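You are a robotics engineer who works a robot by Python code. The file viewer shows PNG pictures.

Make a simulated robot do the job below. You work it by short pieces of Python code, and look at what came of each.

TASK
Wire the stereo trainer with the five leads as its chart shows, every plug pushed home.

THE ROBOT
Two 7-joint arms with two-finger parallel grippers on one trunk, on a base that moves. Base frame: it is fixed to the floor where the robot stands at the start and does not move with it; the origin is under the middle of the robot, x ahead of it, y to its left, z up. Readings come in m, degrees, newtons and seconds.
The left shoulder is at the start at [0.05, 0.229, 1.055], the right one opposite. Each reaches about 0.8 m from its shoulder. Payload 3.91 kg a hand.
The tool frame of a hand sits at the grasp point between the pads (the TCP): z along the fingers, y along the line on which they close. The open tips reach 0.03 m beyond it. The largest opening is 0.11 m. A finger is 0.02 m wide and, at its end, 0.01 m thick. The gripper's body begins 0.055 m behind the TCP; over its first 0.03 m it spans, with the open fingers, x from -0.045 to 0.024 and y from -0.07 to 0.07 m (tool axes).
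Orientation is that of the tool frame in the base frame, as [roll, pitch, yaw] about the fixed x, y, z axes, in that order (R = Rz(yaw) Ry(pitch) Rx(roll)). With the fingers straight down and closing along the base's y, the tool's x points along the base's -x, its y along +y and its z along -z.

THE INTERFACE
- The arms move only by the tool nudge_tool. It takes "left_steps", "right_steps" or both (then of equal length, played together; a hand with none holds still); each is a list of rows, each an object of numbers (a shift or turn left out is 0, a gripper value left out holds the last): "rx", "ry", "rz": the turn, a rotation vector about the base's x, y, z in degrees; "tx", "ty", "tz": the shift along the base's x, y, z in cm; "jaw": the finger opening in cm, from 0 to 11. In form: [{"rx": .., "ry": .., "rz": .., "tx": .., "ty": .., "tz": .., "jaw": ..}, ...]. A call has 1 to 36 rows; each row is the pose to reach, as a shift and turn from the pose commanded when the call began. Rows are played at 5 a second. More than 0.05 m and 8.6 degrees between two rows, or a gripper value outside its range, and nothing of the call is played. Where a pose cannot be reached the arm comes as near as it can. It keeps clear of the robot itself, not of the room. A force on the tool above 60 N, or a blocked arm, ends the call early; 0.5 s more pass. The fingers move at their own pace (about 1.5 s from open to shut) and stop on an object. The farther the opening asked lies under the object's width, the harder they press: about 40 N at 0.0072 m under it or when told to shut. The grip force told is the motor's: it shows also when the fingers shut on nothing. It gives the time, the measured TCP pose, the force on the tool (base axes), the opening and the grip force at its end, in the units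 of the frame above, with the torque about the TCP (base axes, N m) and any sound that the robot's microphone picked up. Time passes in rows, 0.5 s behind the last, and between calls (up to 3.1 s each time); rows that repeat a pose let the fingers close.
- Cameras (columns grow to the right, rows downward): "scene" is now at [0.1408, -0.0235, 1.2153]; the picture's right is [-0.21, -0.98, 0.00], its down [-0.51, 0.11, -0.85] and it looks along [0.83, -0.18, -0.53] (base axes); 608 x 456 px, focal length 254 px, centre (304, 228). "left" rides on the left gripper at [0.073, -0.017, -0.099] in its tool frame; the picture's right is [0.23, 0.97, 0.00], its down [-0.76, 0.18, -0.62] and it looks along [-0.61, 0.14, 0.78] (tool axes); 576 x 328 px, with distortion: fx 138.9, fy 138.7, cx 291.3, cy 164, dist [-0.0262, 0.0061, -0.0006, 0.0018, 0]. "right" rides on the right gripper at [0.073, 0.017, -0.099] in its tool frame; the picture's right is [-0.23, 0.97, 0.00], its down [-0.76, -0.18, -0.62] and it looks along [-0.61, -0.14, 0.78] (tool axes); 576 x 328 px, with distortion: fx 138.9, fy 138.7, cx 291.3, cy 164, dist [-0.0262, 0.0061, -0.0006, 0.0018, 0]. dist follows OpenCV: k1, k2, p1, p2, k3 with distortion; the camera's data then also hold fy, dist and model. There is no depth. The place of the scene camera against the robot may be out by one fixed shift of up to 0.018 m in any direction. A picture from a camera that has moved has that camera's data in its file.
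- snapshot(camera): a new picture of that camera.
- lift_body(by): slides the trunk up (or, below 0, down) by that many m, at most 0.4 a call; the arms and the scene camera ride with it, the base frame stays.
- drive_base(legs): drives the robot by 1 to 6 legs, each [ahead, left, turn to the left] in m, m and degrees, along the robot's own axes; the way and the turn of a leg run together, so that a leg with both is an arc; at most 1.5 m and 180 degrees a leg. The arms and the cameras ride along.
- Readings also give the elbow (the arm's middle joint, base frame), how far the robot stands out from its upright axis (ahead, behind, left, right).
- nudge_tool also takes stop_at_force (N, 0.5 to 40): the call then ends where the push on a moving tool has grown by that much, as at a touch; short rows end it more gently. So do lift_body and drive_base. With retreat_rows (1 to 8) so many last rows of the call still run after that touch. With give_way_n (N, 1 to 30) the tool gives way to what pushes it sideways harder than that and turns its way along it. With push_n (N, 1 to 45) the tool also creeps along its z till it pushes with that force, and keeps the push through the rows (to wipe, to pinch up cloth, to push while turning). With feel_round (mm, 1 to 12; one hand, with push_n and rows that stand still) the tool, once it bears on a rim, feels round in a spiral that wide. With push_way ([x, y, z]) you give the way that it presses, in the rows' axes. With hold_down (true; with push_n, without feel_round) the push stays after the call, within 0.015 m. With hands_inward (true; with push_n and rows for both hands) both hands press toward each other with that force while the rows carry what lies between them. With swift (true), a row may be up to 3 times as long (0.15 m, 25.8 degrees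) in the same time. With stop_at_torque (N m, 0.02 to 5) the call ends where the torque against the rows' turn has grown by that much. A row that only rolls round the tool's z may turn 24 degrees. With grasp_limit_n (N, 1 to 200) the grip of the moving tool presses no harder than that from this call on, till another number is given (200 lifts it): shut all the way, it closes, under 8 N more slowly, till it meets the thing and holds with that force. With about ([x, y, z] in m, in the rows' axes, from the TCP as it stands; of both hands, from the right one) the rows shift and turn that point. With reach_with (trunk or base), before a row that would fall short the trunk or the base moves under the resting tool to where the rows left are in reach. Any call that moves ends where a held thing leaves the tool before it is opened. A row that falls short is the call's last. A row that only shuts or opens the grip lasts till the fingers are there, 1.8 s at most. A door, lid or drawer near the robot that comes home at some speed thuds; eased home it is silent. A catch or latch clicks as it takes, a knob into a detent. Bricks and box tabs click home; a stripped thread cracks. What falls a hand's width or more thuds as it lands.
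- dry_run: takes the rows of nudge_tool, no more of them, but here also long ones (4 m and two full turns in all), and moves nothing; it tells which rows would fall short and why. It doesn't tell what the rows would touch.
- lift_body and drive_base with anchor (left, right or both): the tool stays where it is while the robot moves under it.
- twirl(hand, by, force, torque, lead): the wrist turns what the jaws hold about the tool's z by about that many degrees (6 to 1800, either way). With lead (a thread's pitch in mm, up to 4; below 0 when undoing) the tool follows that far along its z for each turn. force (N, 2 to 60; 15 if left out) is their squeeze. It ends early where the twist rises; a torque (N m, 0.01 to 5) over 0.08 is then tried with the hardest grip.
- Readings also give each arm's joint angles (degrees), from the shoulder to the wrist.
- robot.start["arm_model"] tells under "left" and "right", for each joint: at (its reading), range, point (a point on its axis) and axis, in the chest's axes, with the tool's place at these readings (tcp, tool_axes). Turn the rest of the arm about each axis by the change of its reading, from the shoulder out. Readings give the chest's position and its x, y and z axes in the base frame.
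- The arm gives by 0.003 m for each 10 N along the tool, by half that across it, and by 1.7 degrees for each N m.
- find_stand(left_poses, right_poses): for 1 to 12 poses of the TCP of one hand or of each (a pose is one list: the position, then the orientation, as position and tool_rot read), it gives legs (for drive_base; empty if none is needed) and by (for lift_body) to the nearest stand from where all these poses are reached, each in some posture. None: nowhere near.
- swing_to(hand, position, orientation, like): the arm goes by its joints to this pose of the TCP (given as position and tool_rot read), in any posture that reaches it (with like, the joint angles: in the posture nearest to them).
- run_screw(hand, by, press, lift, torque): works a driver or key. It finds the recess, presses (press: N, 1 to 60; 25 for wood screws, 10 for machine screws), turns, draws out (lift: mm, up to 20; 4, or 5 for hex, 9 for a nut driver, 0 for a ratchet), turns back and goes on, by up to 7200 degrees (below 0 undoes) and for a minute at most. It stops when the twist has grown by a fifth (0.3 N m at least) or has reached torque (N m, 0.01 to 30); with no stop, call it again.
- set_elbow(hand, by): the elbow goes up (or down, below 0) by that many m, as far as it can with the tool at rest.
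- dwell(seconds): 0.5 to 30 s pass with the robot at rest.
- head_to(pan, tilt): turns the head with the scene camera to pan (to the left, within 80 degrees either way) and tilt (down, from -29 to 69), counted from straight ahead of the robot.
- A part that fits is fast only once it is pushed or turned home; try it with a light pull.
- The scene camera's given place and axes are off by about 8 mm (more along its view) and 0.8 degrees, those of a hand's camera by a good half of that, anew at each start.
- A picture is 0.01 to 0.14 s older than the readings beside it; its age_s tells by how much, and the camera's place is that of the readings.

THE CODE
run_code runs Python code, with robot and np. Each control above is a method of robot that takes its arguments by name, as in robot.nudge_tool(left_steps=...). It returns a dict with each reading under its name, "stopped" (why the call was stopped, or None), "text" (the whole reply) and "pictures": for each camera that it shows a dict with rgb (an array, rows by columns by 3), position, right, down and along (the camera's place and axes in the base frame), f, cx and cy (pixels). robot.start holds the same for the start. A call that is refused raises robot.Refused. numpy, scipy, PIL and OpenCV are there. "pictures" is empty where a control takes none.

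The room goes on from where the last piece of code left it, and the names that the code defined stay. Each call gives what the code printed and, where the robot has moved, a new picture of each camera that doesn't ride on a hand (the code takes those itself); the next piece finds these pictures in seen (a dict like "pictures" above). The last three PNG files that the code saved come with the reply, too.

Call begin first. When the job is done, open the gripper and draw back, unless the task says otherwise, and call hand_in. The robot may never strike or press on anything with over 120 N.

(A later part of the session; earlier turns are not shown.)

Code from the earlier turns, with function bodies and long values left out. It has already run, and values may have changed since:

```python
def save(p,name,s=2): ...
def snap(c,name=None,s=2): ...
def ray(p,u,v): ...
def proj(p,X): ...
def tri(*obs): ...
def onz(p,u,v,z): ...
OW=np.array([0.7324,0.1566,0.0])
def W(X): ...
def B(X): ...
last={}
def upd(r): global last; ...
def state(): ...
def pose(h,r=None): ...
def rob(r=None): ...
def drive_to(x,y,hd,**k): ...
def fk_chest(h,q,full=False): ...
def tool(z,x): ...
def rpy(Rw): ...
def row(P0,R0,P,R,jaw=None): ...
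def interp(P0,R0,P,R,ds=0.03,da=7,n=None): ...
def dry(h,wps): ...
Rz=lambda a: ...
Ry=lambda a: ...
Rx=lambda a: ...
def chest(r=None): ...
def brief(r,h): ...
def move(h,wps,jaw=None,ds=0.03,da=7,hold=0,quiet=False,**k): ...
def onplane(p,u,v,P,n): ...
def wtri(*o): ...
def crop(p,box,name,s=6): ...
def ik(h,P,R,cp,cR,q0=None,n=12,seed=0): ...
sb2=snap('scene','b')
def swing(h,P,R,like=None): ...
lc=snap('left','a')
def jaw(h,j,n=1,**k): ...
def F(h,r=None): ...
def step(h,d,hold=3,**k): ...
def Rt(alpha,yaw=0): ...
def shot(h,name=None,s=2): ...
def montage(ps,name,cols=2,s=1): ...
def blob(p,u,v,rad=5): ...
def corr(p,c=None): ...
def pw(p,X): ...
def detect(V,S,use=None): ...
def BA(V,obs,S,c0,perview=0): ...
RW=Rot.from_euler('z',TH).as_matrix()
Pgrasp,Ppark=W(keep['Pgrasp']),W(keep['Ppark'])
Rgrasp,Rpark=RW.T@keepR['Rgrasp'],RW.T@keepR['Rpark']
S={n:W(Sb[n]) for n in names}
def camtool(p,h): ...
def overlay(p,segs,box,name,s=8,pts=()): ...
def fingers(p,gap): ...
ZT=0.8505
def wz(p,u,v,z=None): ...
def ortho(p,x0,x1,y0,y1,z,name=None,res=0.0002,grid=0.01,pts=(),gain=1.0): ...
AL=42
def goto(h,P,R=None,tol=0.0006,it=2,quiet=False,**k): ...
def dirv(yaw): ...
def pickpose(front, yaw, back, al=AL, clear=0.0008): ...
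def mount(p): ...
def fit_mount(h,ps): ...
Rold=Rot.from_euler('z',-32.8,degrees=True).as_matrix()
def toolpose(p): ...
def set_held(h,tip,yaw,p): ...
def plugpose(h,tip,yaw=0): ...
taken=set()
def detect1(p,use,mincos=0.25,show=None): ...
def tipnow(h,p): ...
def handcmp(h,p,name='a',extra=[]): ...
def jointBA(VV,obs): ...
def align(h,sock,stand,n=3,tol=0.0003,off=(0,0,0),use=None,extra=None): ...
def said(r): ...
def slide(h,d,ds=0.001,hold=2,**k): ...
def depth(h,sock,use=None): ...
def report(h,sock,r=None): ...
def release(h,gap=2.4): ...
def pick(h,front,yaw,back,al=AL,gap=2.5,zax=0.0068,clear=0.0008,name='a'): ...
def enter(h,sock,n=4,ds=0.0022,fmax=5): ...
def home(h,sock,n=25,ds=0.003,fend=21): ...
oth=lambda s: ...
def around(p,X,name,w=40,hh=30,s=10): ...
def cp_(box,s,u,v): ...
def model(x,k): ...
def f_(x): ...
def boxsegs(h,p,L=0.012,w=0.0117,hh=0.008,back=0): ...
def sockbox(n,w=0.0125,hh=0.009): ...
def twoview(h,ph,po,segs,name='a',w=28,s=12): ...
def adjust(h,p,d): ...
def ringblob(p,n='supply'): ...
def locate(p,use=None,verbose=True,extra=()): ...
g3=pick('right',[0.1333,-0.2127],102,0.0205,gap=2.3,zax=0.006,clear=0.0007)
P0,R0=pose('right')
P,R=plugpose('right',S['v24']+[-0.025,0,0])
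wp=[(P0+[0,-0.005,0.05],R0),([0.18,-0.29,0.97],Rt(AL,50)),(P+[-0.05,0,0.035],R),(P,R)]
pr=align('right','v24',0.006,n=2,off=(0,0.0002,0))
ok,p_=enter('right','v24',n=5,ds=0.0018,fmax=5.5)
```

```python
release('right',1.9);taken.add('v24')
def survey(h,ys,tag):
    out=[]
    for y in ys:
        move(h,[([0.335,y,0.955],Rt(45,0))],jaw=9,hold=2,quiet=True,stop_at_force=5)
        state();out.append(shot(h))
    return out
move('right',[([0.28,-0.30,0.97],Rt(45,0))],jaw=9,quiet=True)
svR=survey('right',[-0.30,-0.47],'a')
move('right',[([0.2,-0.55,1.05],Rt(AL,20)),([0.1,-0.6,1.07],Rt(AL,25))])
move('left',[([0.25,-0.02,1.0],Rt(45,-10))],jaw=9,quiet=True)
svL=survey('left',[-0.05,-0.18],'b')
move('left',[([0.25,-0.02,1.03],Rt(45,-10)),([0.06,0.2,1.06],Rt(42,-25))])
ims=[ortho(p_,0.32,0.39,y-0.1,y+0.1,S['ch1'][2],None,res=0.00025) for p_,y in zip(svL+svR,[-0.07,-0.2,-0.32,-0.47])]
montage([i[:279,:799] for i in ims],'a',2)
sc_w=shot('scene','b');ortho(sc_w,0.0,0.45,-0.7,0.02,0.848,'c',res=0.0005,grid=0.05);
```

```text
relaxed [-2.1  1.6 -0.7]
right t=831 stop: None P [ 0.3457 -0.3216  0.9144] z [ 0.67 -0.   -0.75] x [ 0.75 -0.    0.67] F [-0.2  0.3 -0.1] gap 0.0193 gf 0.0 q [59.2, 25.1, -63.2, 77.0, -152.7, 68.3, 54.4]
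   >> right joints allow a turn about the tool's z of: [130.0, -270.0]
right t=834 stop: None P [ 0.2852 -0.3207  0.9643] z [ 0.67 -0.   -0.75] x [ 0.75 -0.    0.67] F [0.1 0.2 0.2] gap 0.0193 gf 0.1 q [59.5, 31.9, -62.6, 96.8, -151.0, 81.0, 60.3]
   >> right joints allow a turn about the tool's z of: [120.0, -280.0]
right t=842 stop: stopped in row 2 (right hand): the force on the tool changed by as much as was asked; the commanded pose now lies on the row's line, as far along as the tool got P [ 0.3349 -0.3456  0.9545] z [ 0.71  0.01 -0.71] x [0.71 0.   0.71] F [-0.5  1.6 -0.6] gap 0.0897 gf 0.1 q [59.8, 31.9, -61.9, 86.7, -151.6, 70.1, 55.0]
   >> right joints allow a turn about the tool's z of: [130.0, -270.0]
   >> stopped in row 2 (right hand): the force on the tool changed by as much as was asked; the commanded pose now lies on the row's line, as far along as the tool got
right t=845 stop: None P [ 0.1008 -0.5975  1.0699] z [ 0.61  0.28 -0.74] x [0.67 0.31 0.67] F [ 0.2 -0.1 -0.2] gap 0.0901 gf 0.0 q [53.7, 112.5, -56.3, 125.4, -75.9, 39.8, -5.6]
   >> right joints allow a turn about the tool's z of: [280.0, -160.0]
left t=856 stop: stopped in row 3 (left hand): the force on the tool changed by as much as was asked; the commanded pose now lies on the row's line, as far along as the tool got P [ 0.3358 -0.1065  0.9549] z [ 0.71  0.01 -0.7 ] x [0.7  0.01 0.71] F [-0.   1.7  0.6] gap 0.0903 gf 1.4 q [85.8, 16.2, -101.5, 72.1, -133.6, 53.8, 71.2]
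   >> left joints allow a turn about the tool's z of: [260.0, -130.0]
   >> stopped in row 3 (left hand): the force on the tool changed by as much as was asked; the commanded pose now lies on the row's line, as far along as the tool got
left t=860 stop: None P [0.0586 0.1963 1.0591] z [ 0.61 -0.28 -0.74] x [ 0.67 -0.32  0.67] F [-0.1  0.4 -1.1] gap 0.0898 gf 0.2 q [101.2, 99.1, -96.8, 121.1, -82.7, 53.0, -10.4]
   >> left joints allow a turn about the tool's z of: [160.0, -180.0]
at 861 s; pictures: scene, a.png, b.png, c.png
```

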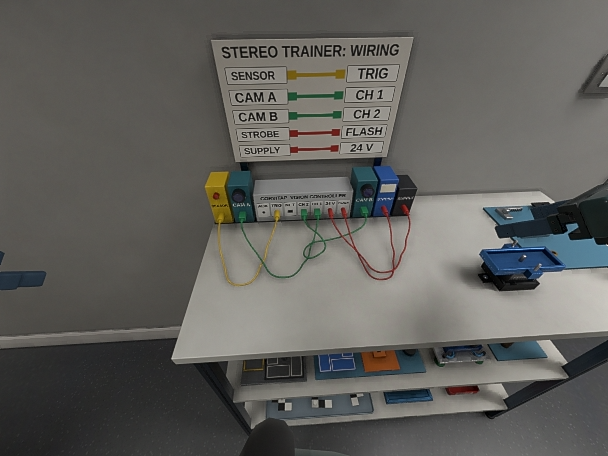

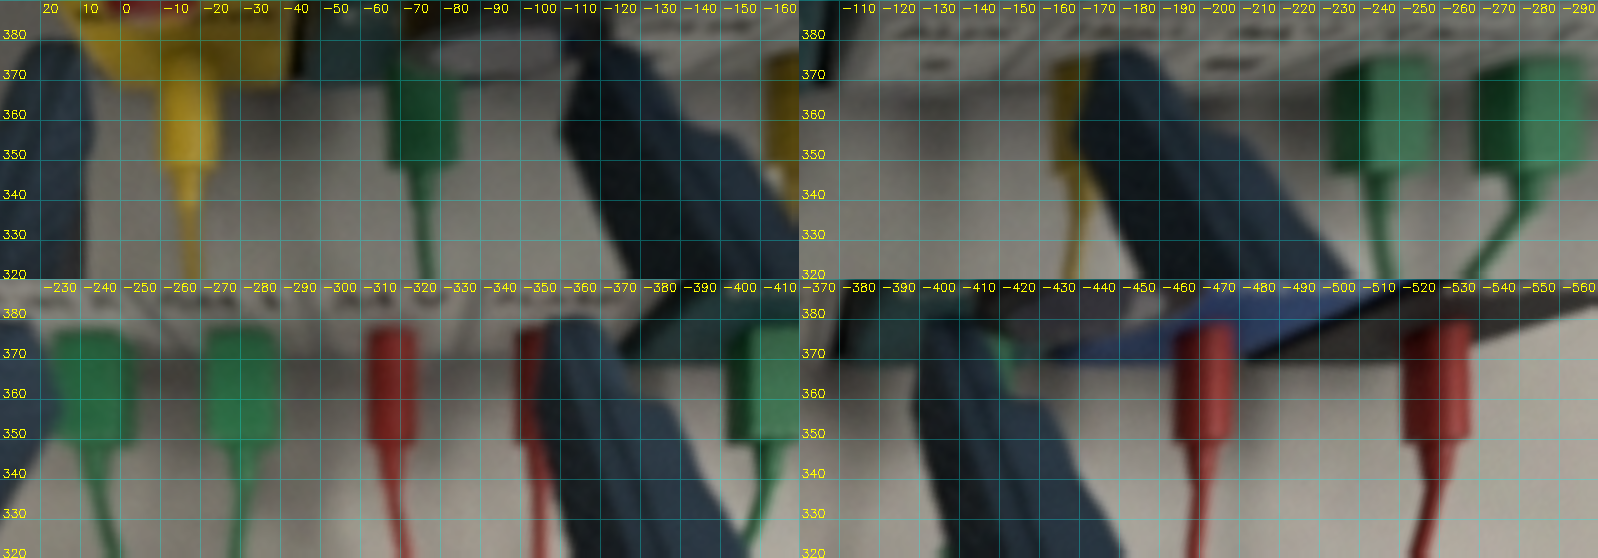

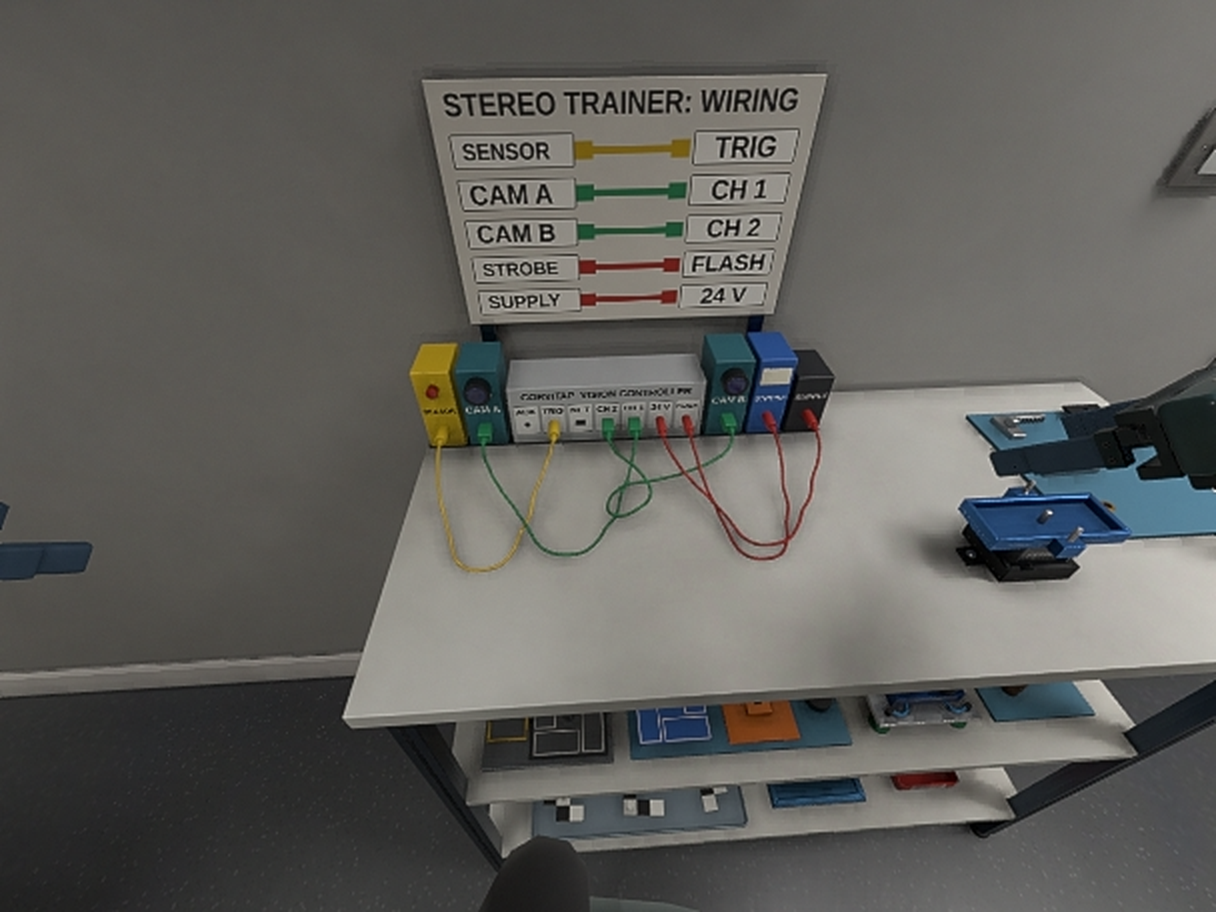

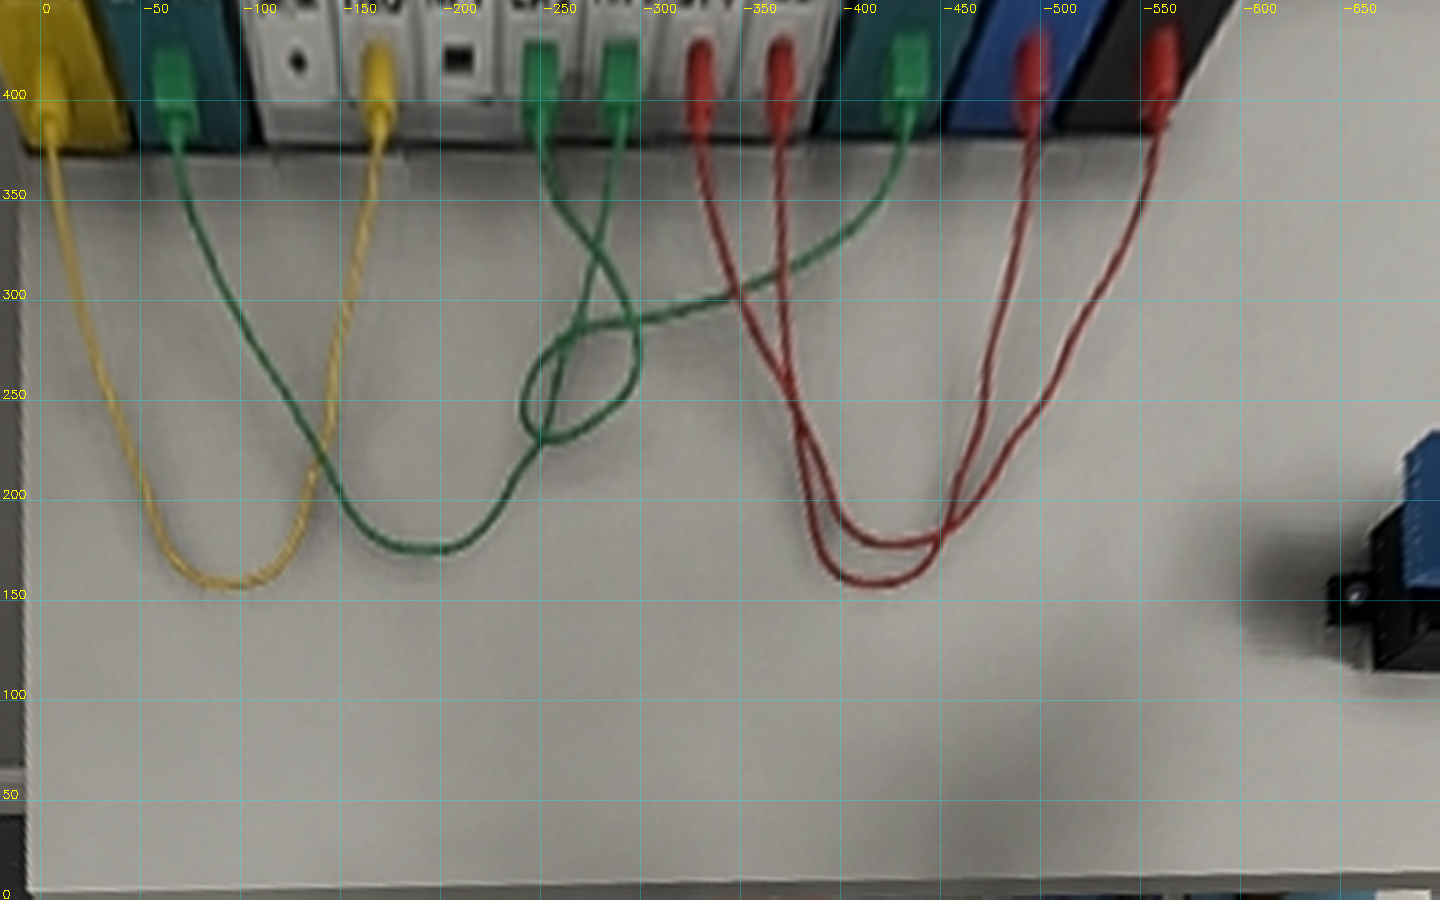

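```python
print(Pgrasp,Ppark,rpy(Rgrasp))
def Wold(X): return W(Rold@np.array(X,float)+OW)
stB=Wold([-0.785,0.33,0]);print(stB)
drive_to(-0.66,-0.25,0)
state();upd(robot.lift_body(by=float(1.262-chest()[0][2])))
state();cp,cR=chest();print(cp)
hdB=65+1.25
Pp=Ppark+[0,-0.08,0.11]
Prel=Rz(hdB).T@(Pp-[stB[0],stB[1],cp[2]]);Rrel=Rz(hdB).T@Rpark
print(cp+cR@Prel)
move('left',[(pose('left')[0]+[0,0,0.05],None)],jaw=11)
swing('left',cp+cR@Prel,cR@Rrel,like=[102,61,-89,99,-47,91,-17])
drive_to(-0.76,0.0,hdB)
robot.head_to(pan=25,tilt=35)
drive_to(stB[0],stB[1],hdB,stop_at_force=10)
state();brief(last,'left')
lb=shot('left','a');sb5=shot('scene','b')
```

```text
[ 0.3082 -0.2916  1.0917] [-0.8188  0.825   1.1437] [ 147.9  -18.9 -111.5]
[-0.792   0.3128  0.    ]
drive None (array([-0.6554, -0.2543]), np.float64(0.5499999999999972))
[-0.6531 -0.2518  1.2619]
[-0.2701 -0.0498  1.2537]
left t=866 stop: None P [-0.2414  0.1332  1.1881] z [ 0.58 -0.33 -0.74] x [ 0.64 -0.37  0.67] F [-0.7 -0.4 -0.3] gap 0.1099 gf 0.0 q [103.2, 97.6, -88.4, 119.8, -78.7, 62.0, -8.3]
   >> left joints allow a turn about the tool's z of: [160.0, -180.0]
left t=868 stop: None P [-0.2694 -0.05    1.2526] z [-0.27 -0.53 -0.8 ] x [ 0.56 -0.76  0.32] F [ 0.  -0.7 -0.4] gap 0.1099 gf 0.0 q [103.7, 58.8, -81.1, 101.2, -43.9, 94.8, -7.5]
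drive None (array([-0.766 , -0.0033]), np.float64(66.85))
drive None (array([-0.7878,  0.3163]), np.float64(65.94999999999999))
left t=883 stop: None P [-0.8077  0.7489  1.2538] z [ 0.38 -0.46 -0.8 ] x [0.93 0.19 0.32] F [ 0.3 -0.2  0.1] gap 0.1099 gf 0.0 q [103.8, 58.9, -81.1, 101.1, -44.0, 94.8, -7.5]
at 883 s; pictures: scene, a.png, b.png
```

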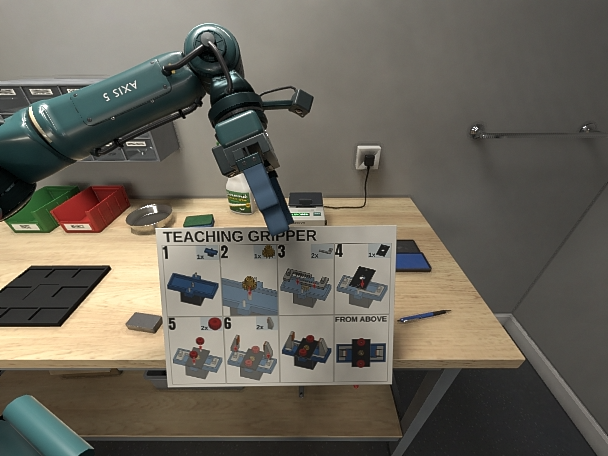

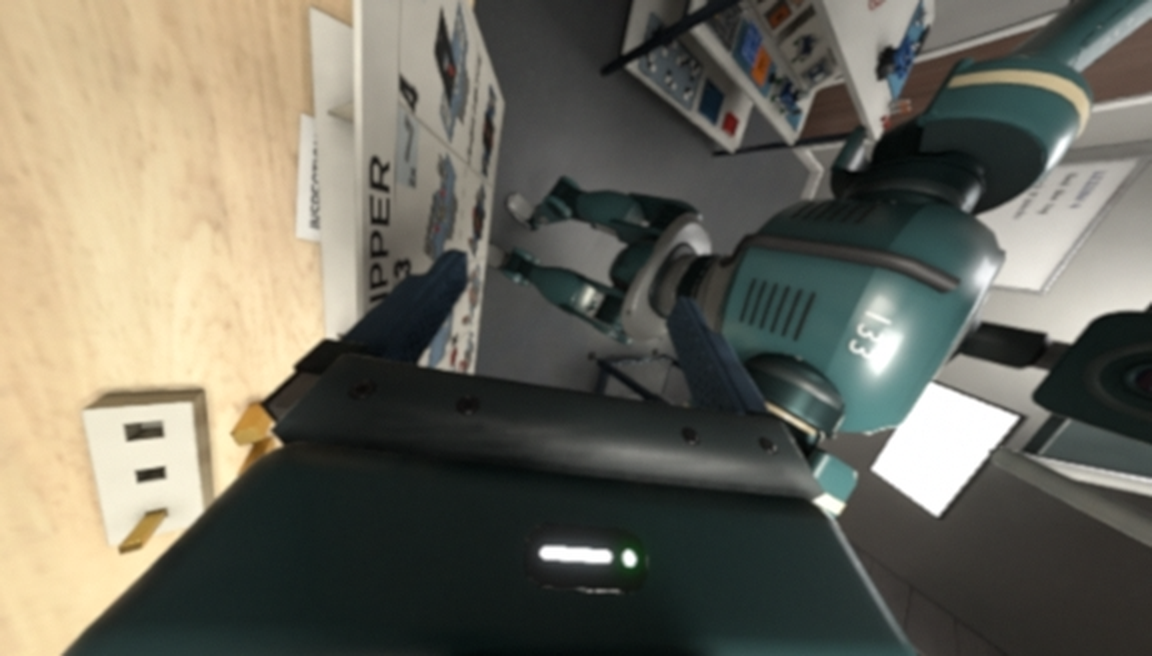

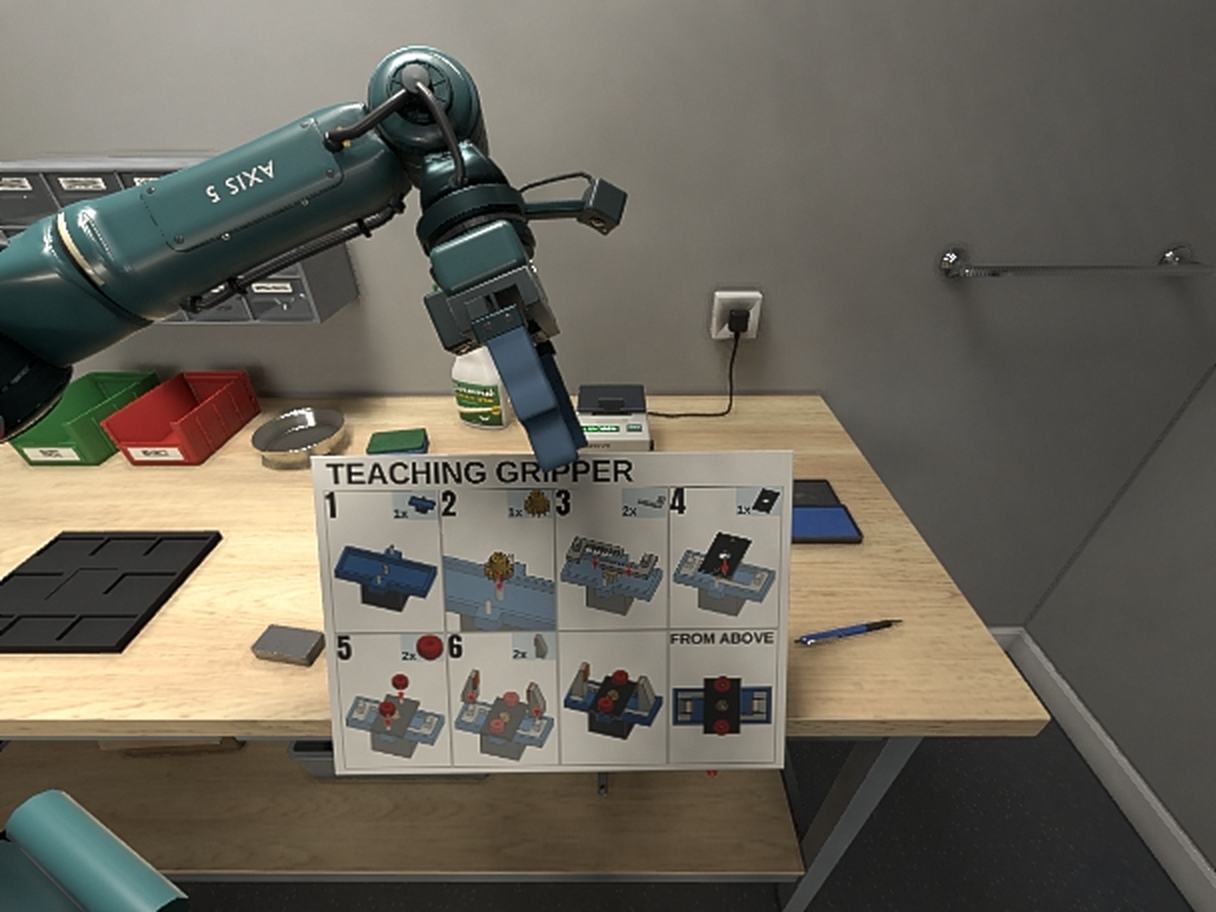

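```python
move('left',[(Ppark+[0,-0.005,0.095],Rpark),(Ppark+[0,-0.003,0.04],Rpark),(Ppark+[0,-0.003,0],Rpark)],hold=2,stop_at_force=5)
jaw('left',2.2,2)
state();ld=shot('left')
montage([lc['rgb'][:220,160:420],ld['rgb'][:220,160:420]],'a',2,3)
```

```text
left t=890 stop: None P [-0.8173  0.8217  1.1433] z [ 0.38 -0.46 -0.8 ] x [0.93 0.2  0.32] F [-0.3  0.3 -0.3] gap 0.1099 gf 0.1 q [92.9, 57.5, -87.8, 89.2, -52.2, 90.4, -25.5]
   >> left joints allow a turn about the tool's z of: [150.0, -220.0]
left t=892 stop: None P [-0.8173  0.8217  1.1432] z [ 0.38 -0.46 -0.8 ] x [0.93 0.2  0.32] F [-0.1 -0.1  0.1] gap 0.0219 gf 0.1 q [92.9, 57.5, -87.8, 89.2, -52.2, 90.4, -25.5]
   >> left joints allow a turn about the tool's z of: [150.0, -220.0]
at 892 s; pictures: scene, a.png
```

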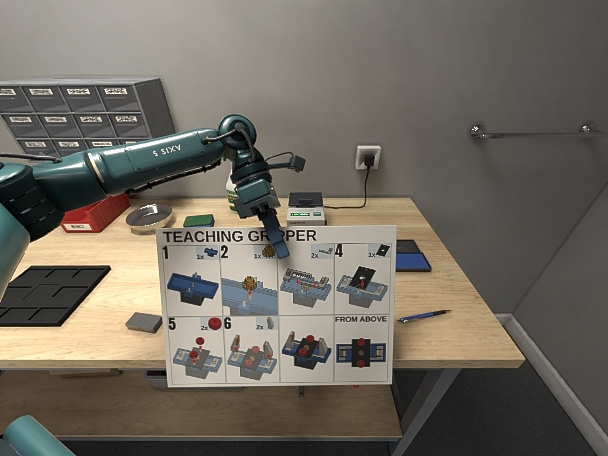

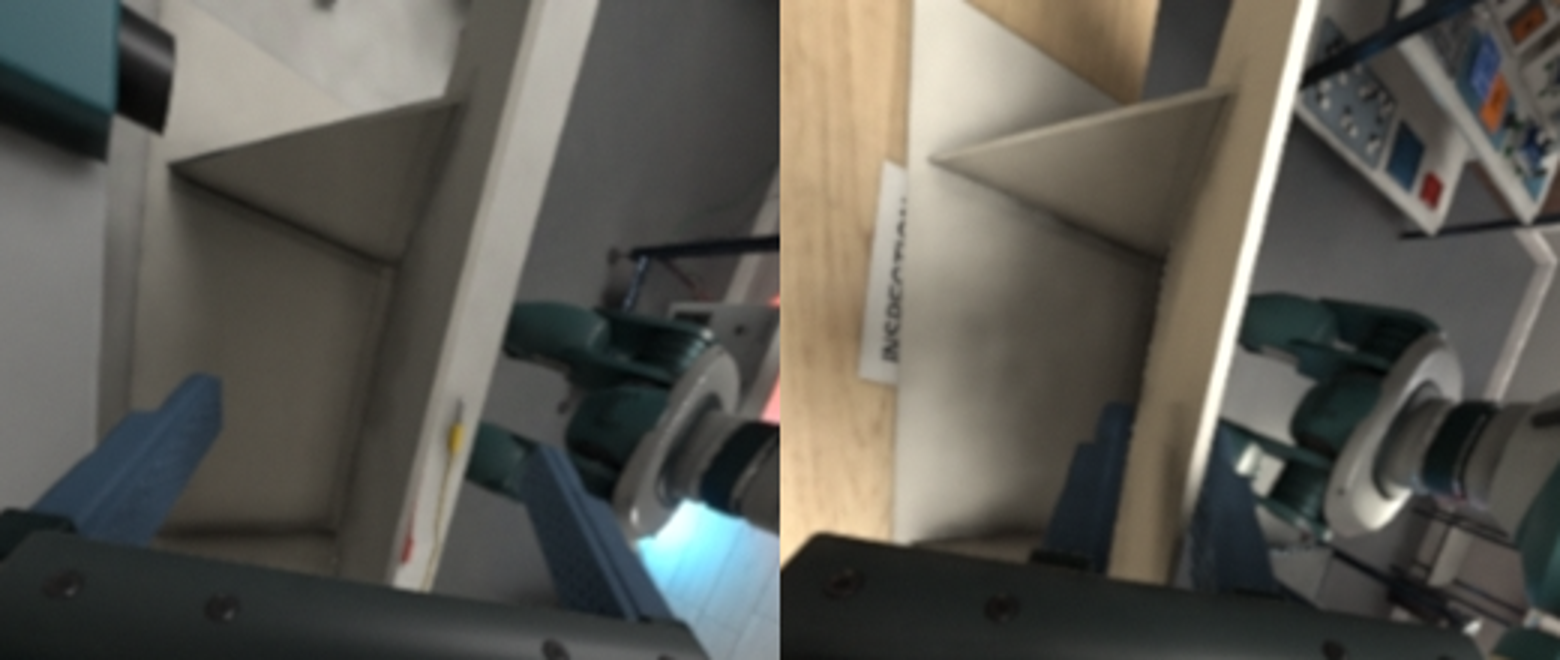

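```python
P,R=pose('left')
move('left',[(P+[0,-0.0015,0.001],Rx(1.7)@R)],hold=2)
jaw('left',1.0,2);jaw('left',0,3)
le=shot('left')
P,R=pose('left')
move('left',[(P+[0,0,0.015],R)],ds=0.003,hold=2,stop_at_force=10)
move('left',[(P+[0,-0.02,0.06],Rpark)],ds=0.01,hold=2,stop_at_force=6)
lf=shot('left','b')
```

```text
left t=893 stop: None P [-0.8182  0.8209  1.1457] z [ 0.38 -0.44 -0.82] x [0.92 0.2  0.33] F [ 0.   0.  -0.1] gap 0.0219 gf 0.2 q [93.3, 58.1, -87.6, 90.7, -53.3, 89.6, -25.0]
   >> left joints allow a turn about the tool's z of: [150.0, -220.0]
left t=894 stop: None P [-0.8183  0.821   1.1457] z [ 0.38 -0.44 -0.82] x [0.92 0.2  0.33] F [ 0.2 -0.1 -0.2] gap 0.0096 gf 0.1 q [93.3, 58.0, -87.6, 90.7, -53.3, 89.6, -25.0]
   >> left joints allow a turn about the tool's z of: [150.0, -220.0]
left t=895 stop: None P [-0.8183  0.8209  1.1461] z [ 0.38 -0.44 -0.81] x [0.92 0.2  0.33] F [-0.  -0.4  0.6] gap 0.0029 gf 40.3 q [93.3, 58.0, -87.6, 90.6, -53.2, 89.7, -25.0]
   >> left joints allow a turn about the tool's z of: [150.0, -220.0]
left t=896 stop: None P [-0.8176  0.8223  1.1593] z [ 0.38 -0.43 -0.82] x [0.93 0.19 0.33] F [-0.1 -0.3 -2.6] gap 0.0029 gf 40.4 q [94.6, 57.9, -86.8, 90.3, -52.7, 91.2, -24.0]
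   >> left joints allow a turn about the tool's z of: [150.0, -210.0]
left t=899 stop: None P [-0.8199  0.7996  1.2064] z [ 0.37 -0.46 -0.81] x [0.93 0.19 0.32] F [-0.2  0.4 -2.5] gap 0.0029 gf 39.7 q [98.5, 58.5, -83.9, 92.9, -48.7, 95.5, -18.0]
   >> left joints allow a turn about the tool's z of: [160.0, -200.0]
at 899 s; pictures: scene, b.png
```

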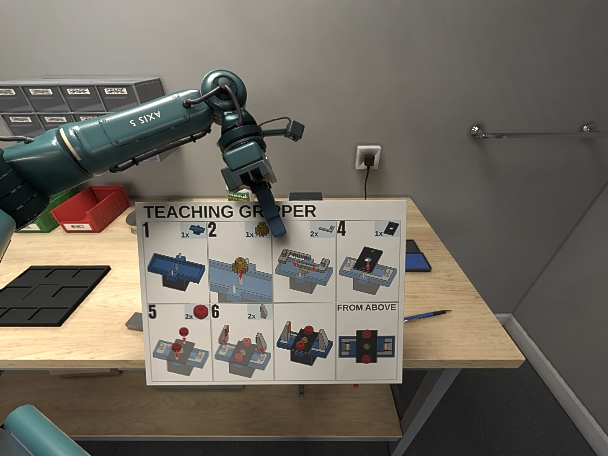

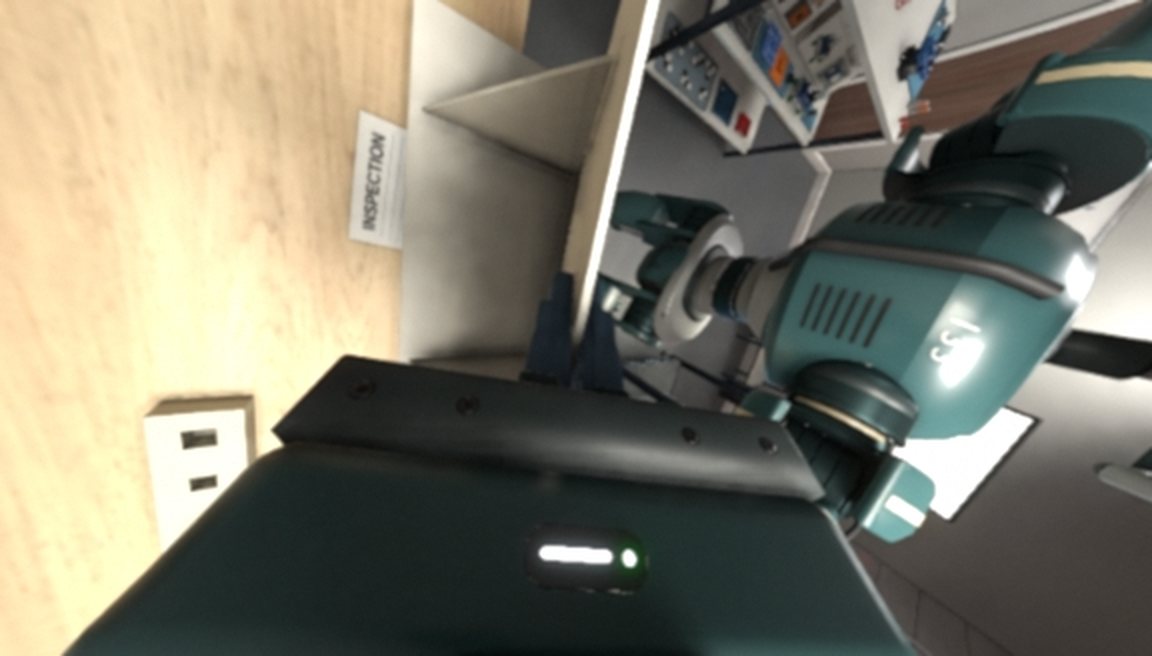

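```python
drive_to(-0.76,0.0,hdB)
st0=Wold([-0.6186,-0.1004,0])
drive_to(st0[0]-0.06,st0[1],-23.75)
robot.head_to(pan=80,tilt=25)
sb6=shot('scene','a')
robot.head_to(pan=25,tilt=30)
brief(state(),'left')
```

```text
drive None (array([-0.7566, -0.0026]), np.float64(66.25))
drive None (array([-0.6824, -0.1103]), np.float64(-23.950000000000003))
left t=911 stop: None P [-0.1956 -0.0768  1.206 ] z [-0.46 -0.38 -0.81] x [ 0.2  -0.93  0.32] F [-0.   0.3 -2.7] gap 0.0029 gf 40.0 q [98.5, 58.5, -83.9, 93.0, -48.7, 95.4, -17.9]
at 911 s; pictures: scene, a.png
```

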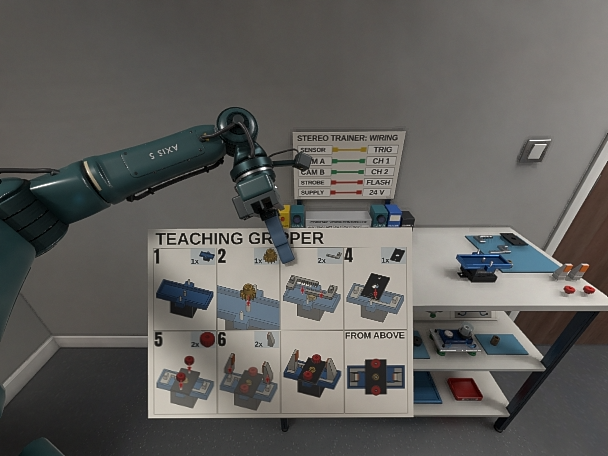

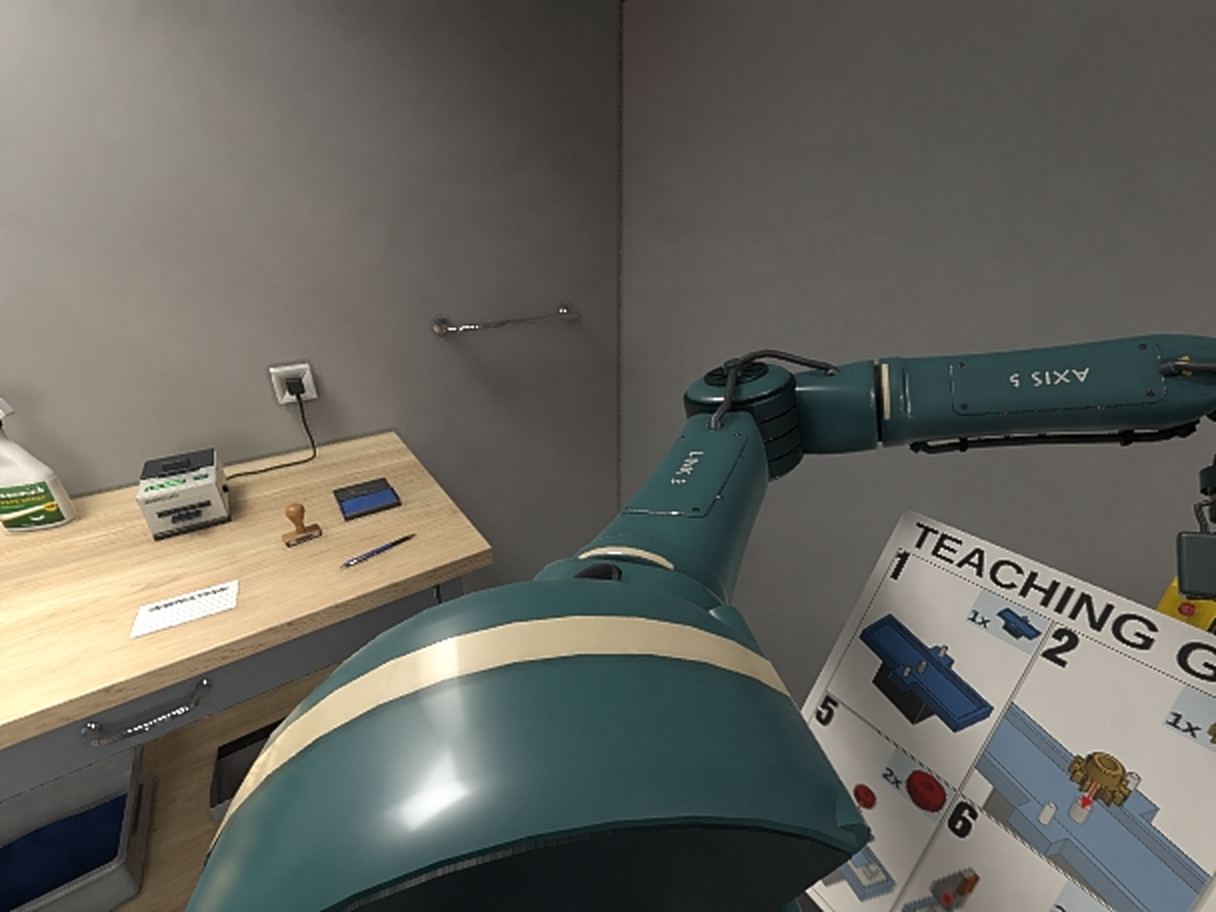

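```python
for a,b in [((337,568),(131,638)),((414,559),(236,608)),((500,542),(342,568)),((460,514),(286,548))]:
    print(wz(sb2,a[0]/2,a[1]/2,0.895),wz(sb6,b[0]/2,b[1]/2,0.895))
drive_to(-0.50,-0.33,-24)
drive_to(-0.35,-0.33,-24,stop_at_force=8)
state();brief(last,'left')
Pa=np.array([0.082,Pgrasp[1],Pgrasp[2]])
dry('left',[(Pa+[0,0,0.1],Rgrasp),(Pa,Rgrasp),(Pgrasp+[-0.04,0,0],Rgrasp)])
move('left',[(Pa+[0,0,0.08],Rgrasp),(Pa+[0,0,0.02],Rgrasp)],ds=0.012,hold=2,stop_at_force=5)
lg=shot('left','a')
```

```text
[-0.8382  0.8038  0.895 ] [-0.8397  0.8053  0.895 ]
[-0.7121  0.7987  0.895 ] [-0.7154  0.795   0.895 ]
[-0.562   0.8149  0.895 ] [-0.5644  0.8111  0.895 ]
[-0.6356  0.9349  0.895 ] [-0.6383  0.9317  0.895 ]
drive None (array([-0.4991, -0.3339]), np.float64(-24.150000000000006))
drive None (array([-0.3538, -0.3298]), np.float64(-24.050000000000004))
left t=917 stop: None P [ 0.1294 -0.2955  1.2064] z [-0.46 -0.38 -0.81] x [ 0.2  -0.93  0.32] F [-0.2  0.1 -2.8] gap 0.0029 gf 39.6 q [98.5, 58.5, -83.9, 93.0, -48.7, 95.4, -17.9]
every row is in reach
left t=922 stop: None P [ 0.0825 -0.2911  1.1107] z [-0.46 -0.38 -0.8 ] x [ 0.21 -0.92  0.32] F [ 0.3 -0.2 -2.8] gap 0.0029 gf 39.9 q [87.7, 65.5, -86.8, 107.9, -54.9, 81.6, -18.5]
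   >> left joints allow a turn about the tool's z of: [160.0, -200.0]
at 923 s; pictures: scene, a.png
```

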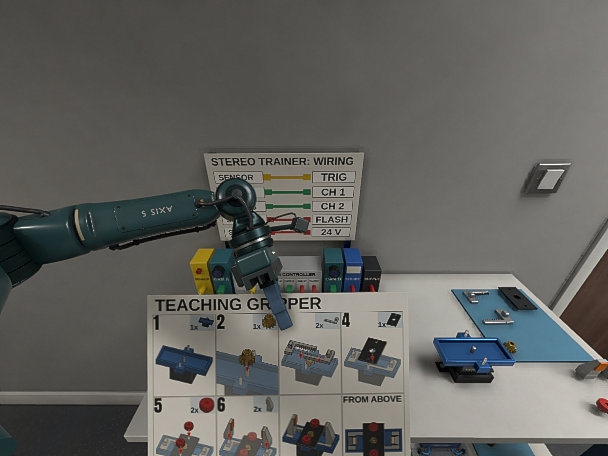

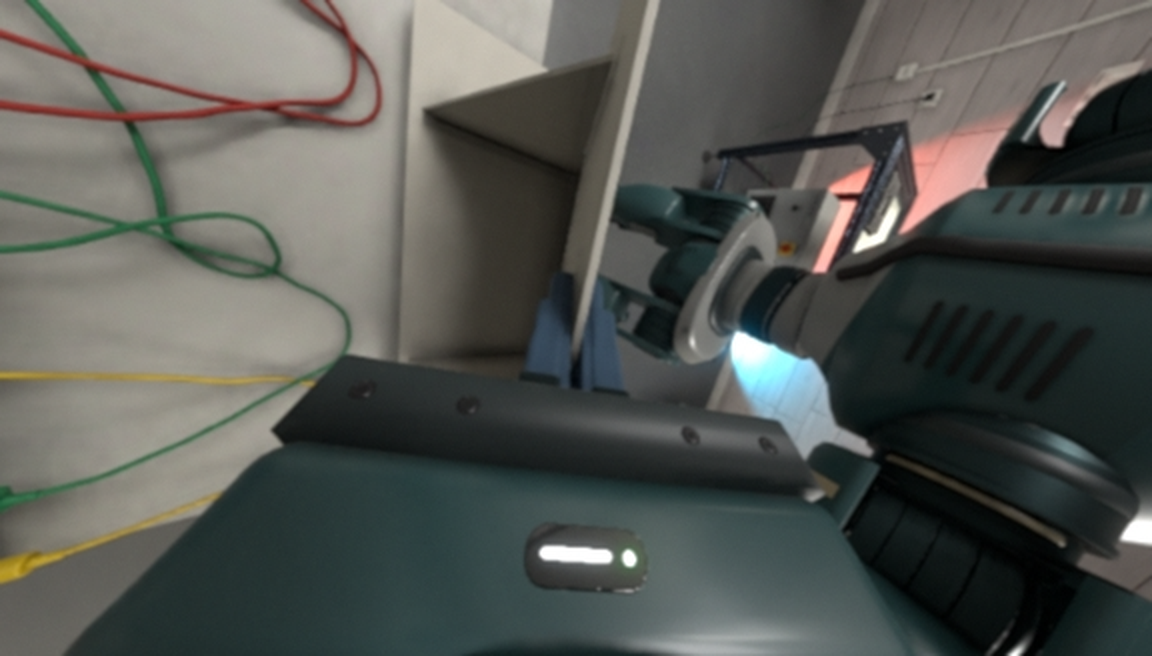

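```python
slide('left',[0,0,-0.014],ds=0.002,hold=3,stop_at_force=4)
print(pose('left')[0],F('left').round(1))
for i in range(12):
    step('left',[0,0,-0.001],hold=4)
    print(pose('left')[0],F('left').round(1),(RW.T@last['left_wrist_torque']).round(2))
    if F('left')[2]>-1.2: break
```

```text
[ 0.0815 -0.2918  1.0971] [ 0.3  0.2 -2.7]
[ 0.0822 -0.2915  1.0964] [ 0.3 -0.  -3. ] [-0.   -0.17  0.01]
[ 0.0821 -0.2919  1.0959] [-0.1  0.2 -2.7] [ 0.   -0.14  0.01]
[ 0.082  -0.2928  1.0953] [ 0.1 -0.  -2.8] [-0.   -0.16 -0.01]
[ 0.0833 -0.2928  1.0934] [-0.2  0.1 -2.8] [-0.01 -0.15 -0.02]
[ 0.0834 -0.2928  1.0932] [-0.3 -0.  -1.3] [ 0.05 -0.18 -0.04]
[ 0.0831 -0.2925  1.093 ] [-0.7 -1.6  2.4] [ 0.07 -0.21 -0.05]
at 930 s; pictures: scene
```

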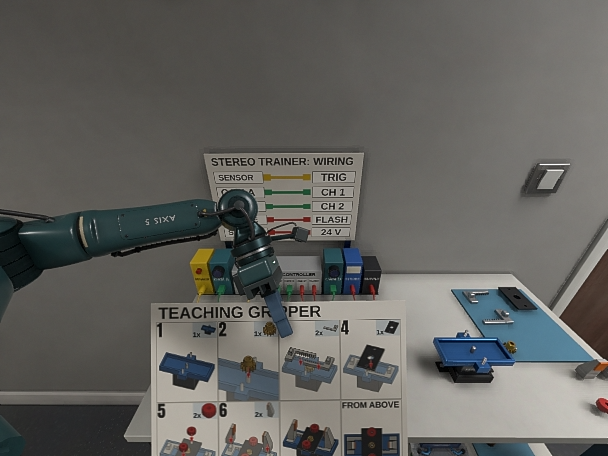

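```python
step('left',[0,0,0.0011],hold=4);print(F('left').round(1))
def creep(xt):
    while True:
        P,R=pose('left')
        if P[0]>xt-0.001:break
        f=F('left');dz=0.0005 if f[2]>-0.5 else (-0.0003 if f[2]<-2.4 else 0)
        r=slide('left',[min(0.015,xt-P[0]),np.clip(Pgrasp[1]-P[1],-0.001,0.001)*0.5,dz],ds=0.002,hold=3,stop_at_force=6)
        print(pose('left')[0],F('left').round(1),(RW.T@last['left_wrist_torque']).round(2),said(r))
        if r['stopped'] or abs(F('left')[0])>4:break
creep(0.14)
lg=shot('left','a')
```

```text
[-0.5 -0.6  0.3]
[ 0.0982 -0.2907  1.0949] [ 0.1  0.1 -2.5] [ 0.01 -0.14  0.  ] []
[ 0.1133 -0.2902  1.0939] [-0.8  0.7  0.2] [-0.03 -0.07 -0.02] []
[ 0.1276 -0.2933  1.095 ] [-1.  -0.2 -3.2] [-0.01  0.09 -0.02] []
[ 0.1384 -0.2915  1.0926] [-1.6 -0.3 -1.7] [-0.01  0.23  0.  ] []
[ 0.1413 -0.2924  1.0926] [-2.6  0.4 -0.1] [-0.03  0.26  0.01] []
at 942 s; pictures: scene, a.png
```

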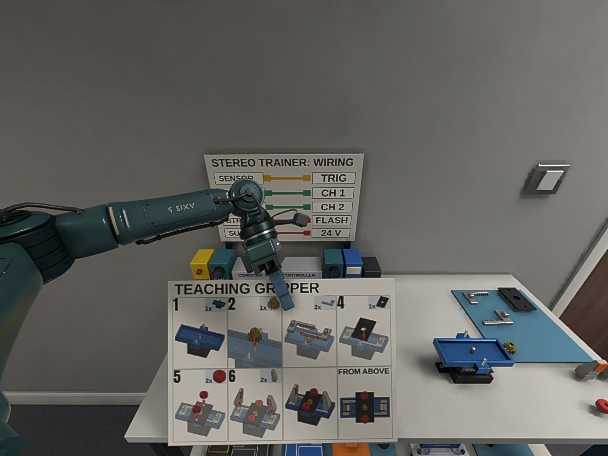

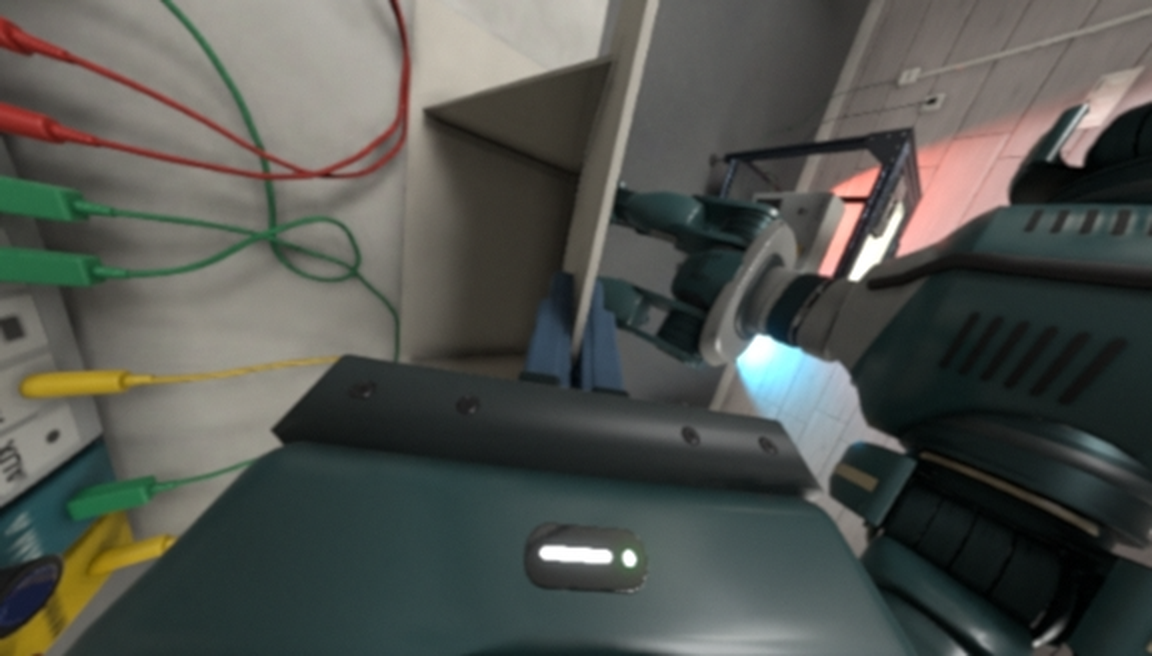

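```python
step('left',[0,0,0.0005],hold=3)
creep(0.185)
lg=shot('left','a')
```

```text
[ 0.1559 -0.291   1.094 ] [-1.2  0.2 -3. ] [0.04 0.14 0.01] []
[ 0.1711 -0.2909  1.0957] [-1.2  0.3 -2.7] [0.02 0.16 0.  ] []
[ 0.185  -0.2914  1.0933] [-1.   0.3 -3.4] [-0.03  0.09  0.05] []
at 949 s; pictures: scene, a.png
```

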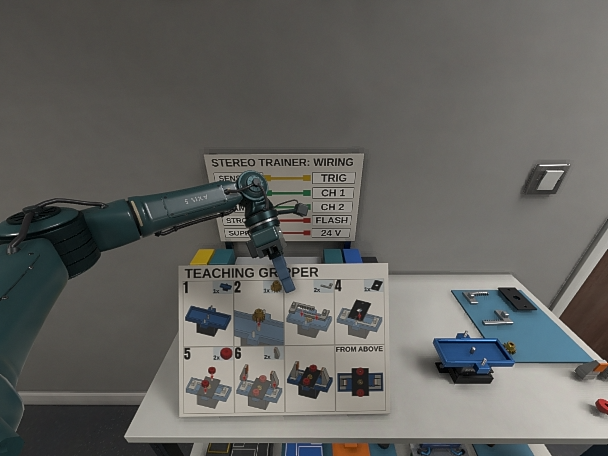

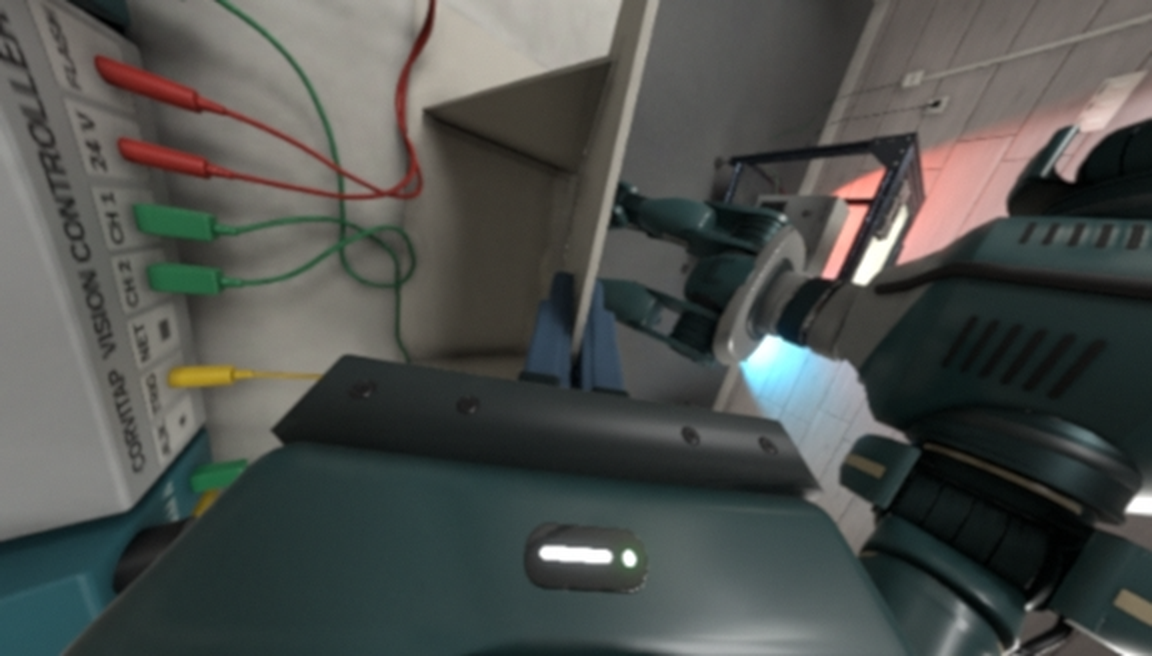

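```python
creep(0.23)
lg=shot('left','a')
creep(0.255)
lg=shot('left','b')
```

```text
[ 0.2002 -0.2918  1.0935] [-1.3  0.  -2.2] [0.   0.05 0.06] []
[ 0.2147 -0.292   1.0926] [-0.6  0.1 -3.2] [0.   0.01 0.03] []
[ 0.229  -0.2917  1.0934] [-1.5 -0.1 -0.3] [0.02 0.06 0.03] []
[ 0.2317 -0.2906  1.093 ] [-0.9 -0.2 -2.7] [ 0.02  0.05 -0.01] []
[ 0.2457 -0.2926  1.0927] [-1.  -0.  -1.1] [ 0.01 -0.04  0.01] []
[ 0.2557 -0.2902  1.0931] [-0.   0.3 -3.5] [-0.04 -0.04  0.05] []
at 962 s; pictures: scene, a.png, b.png
```

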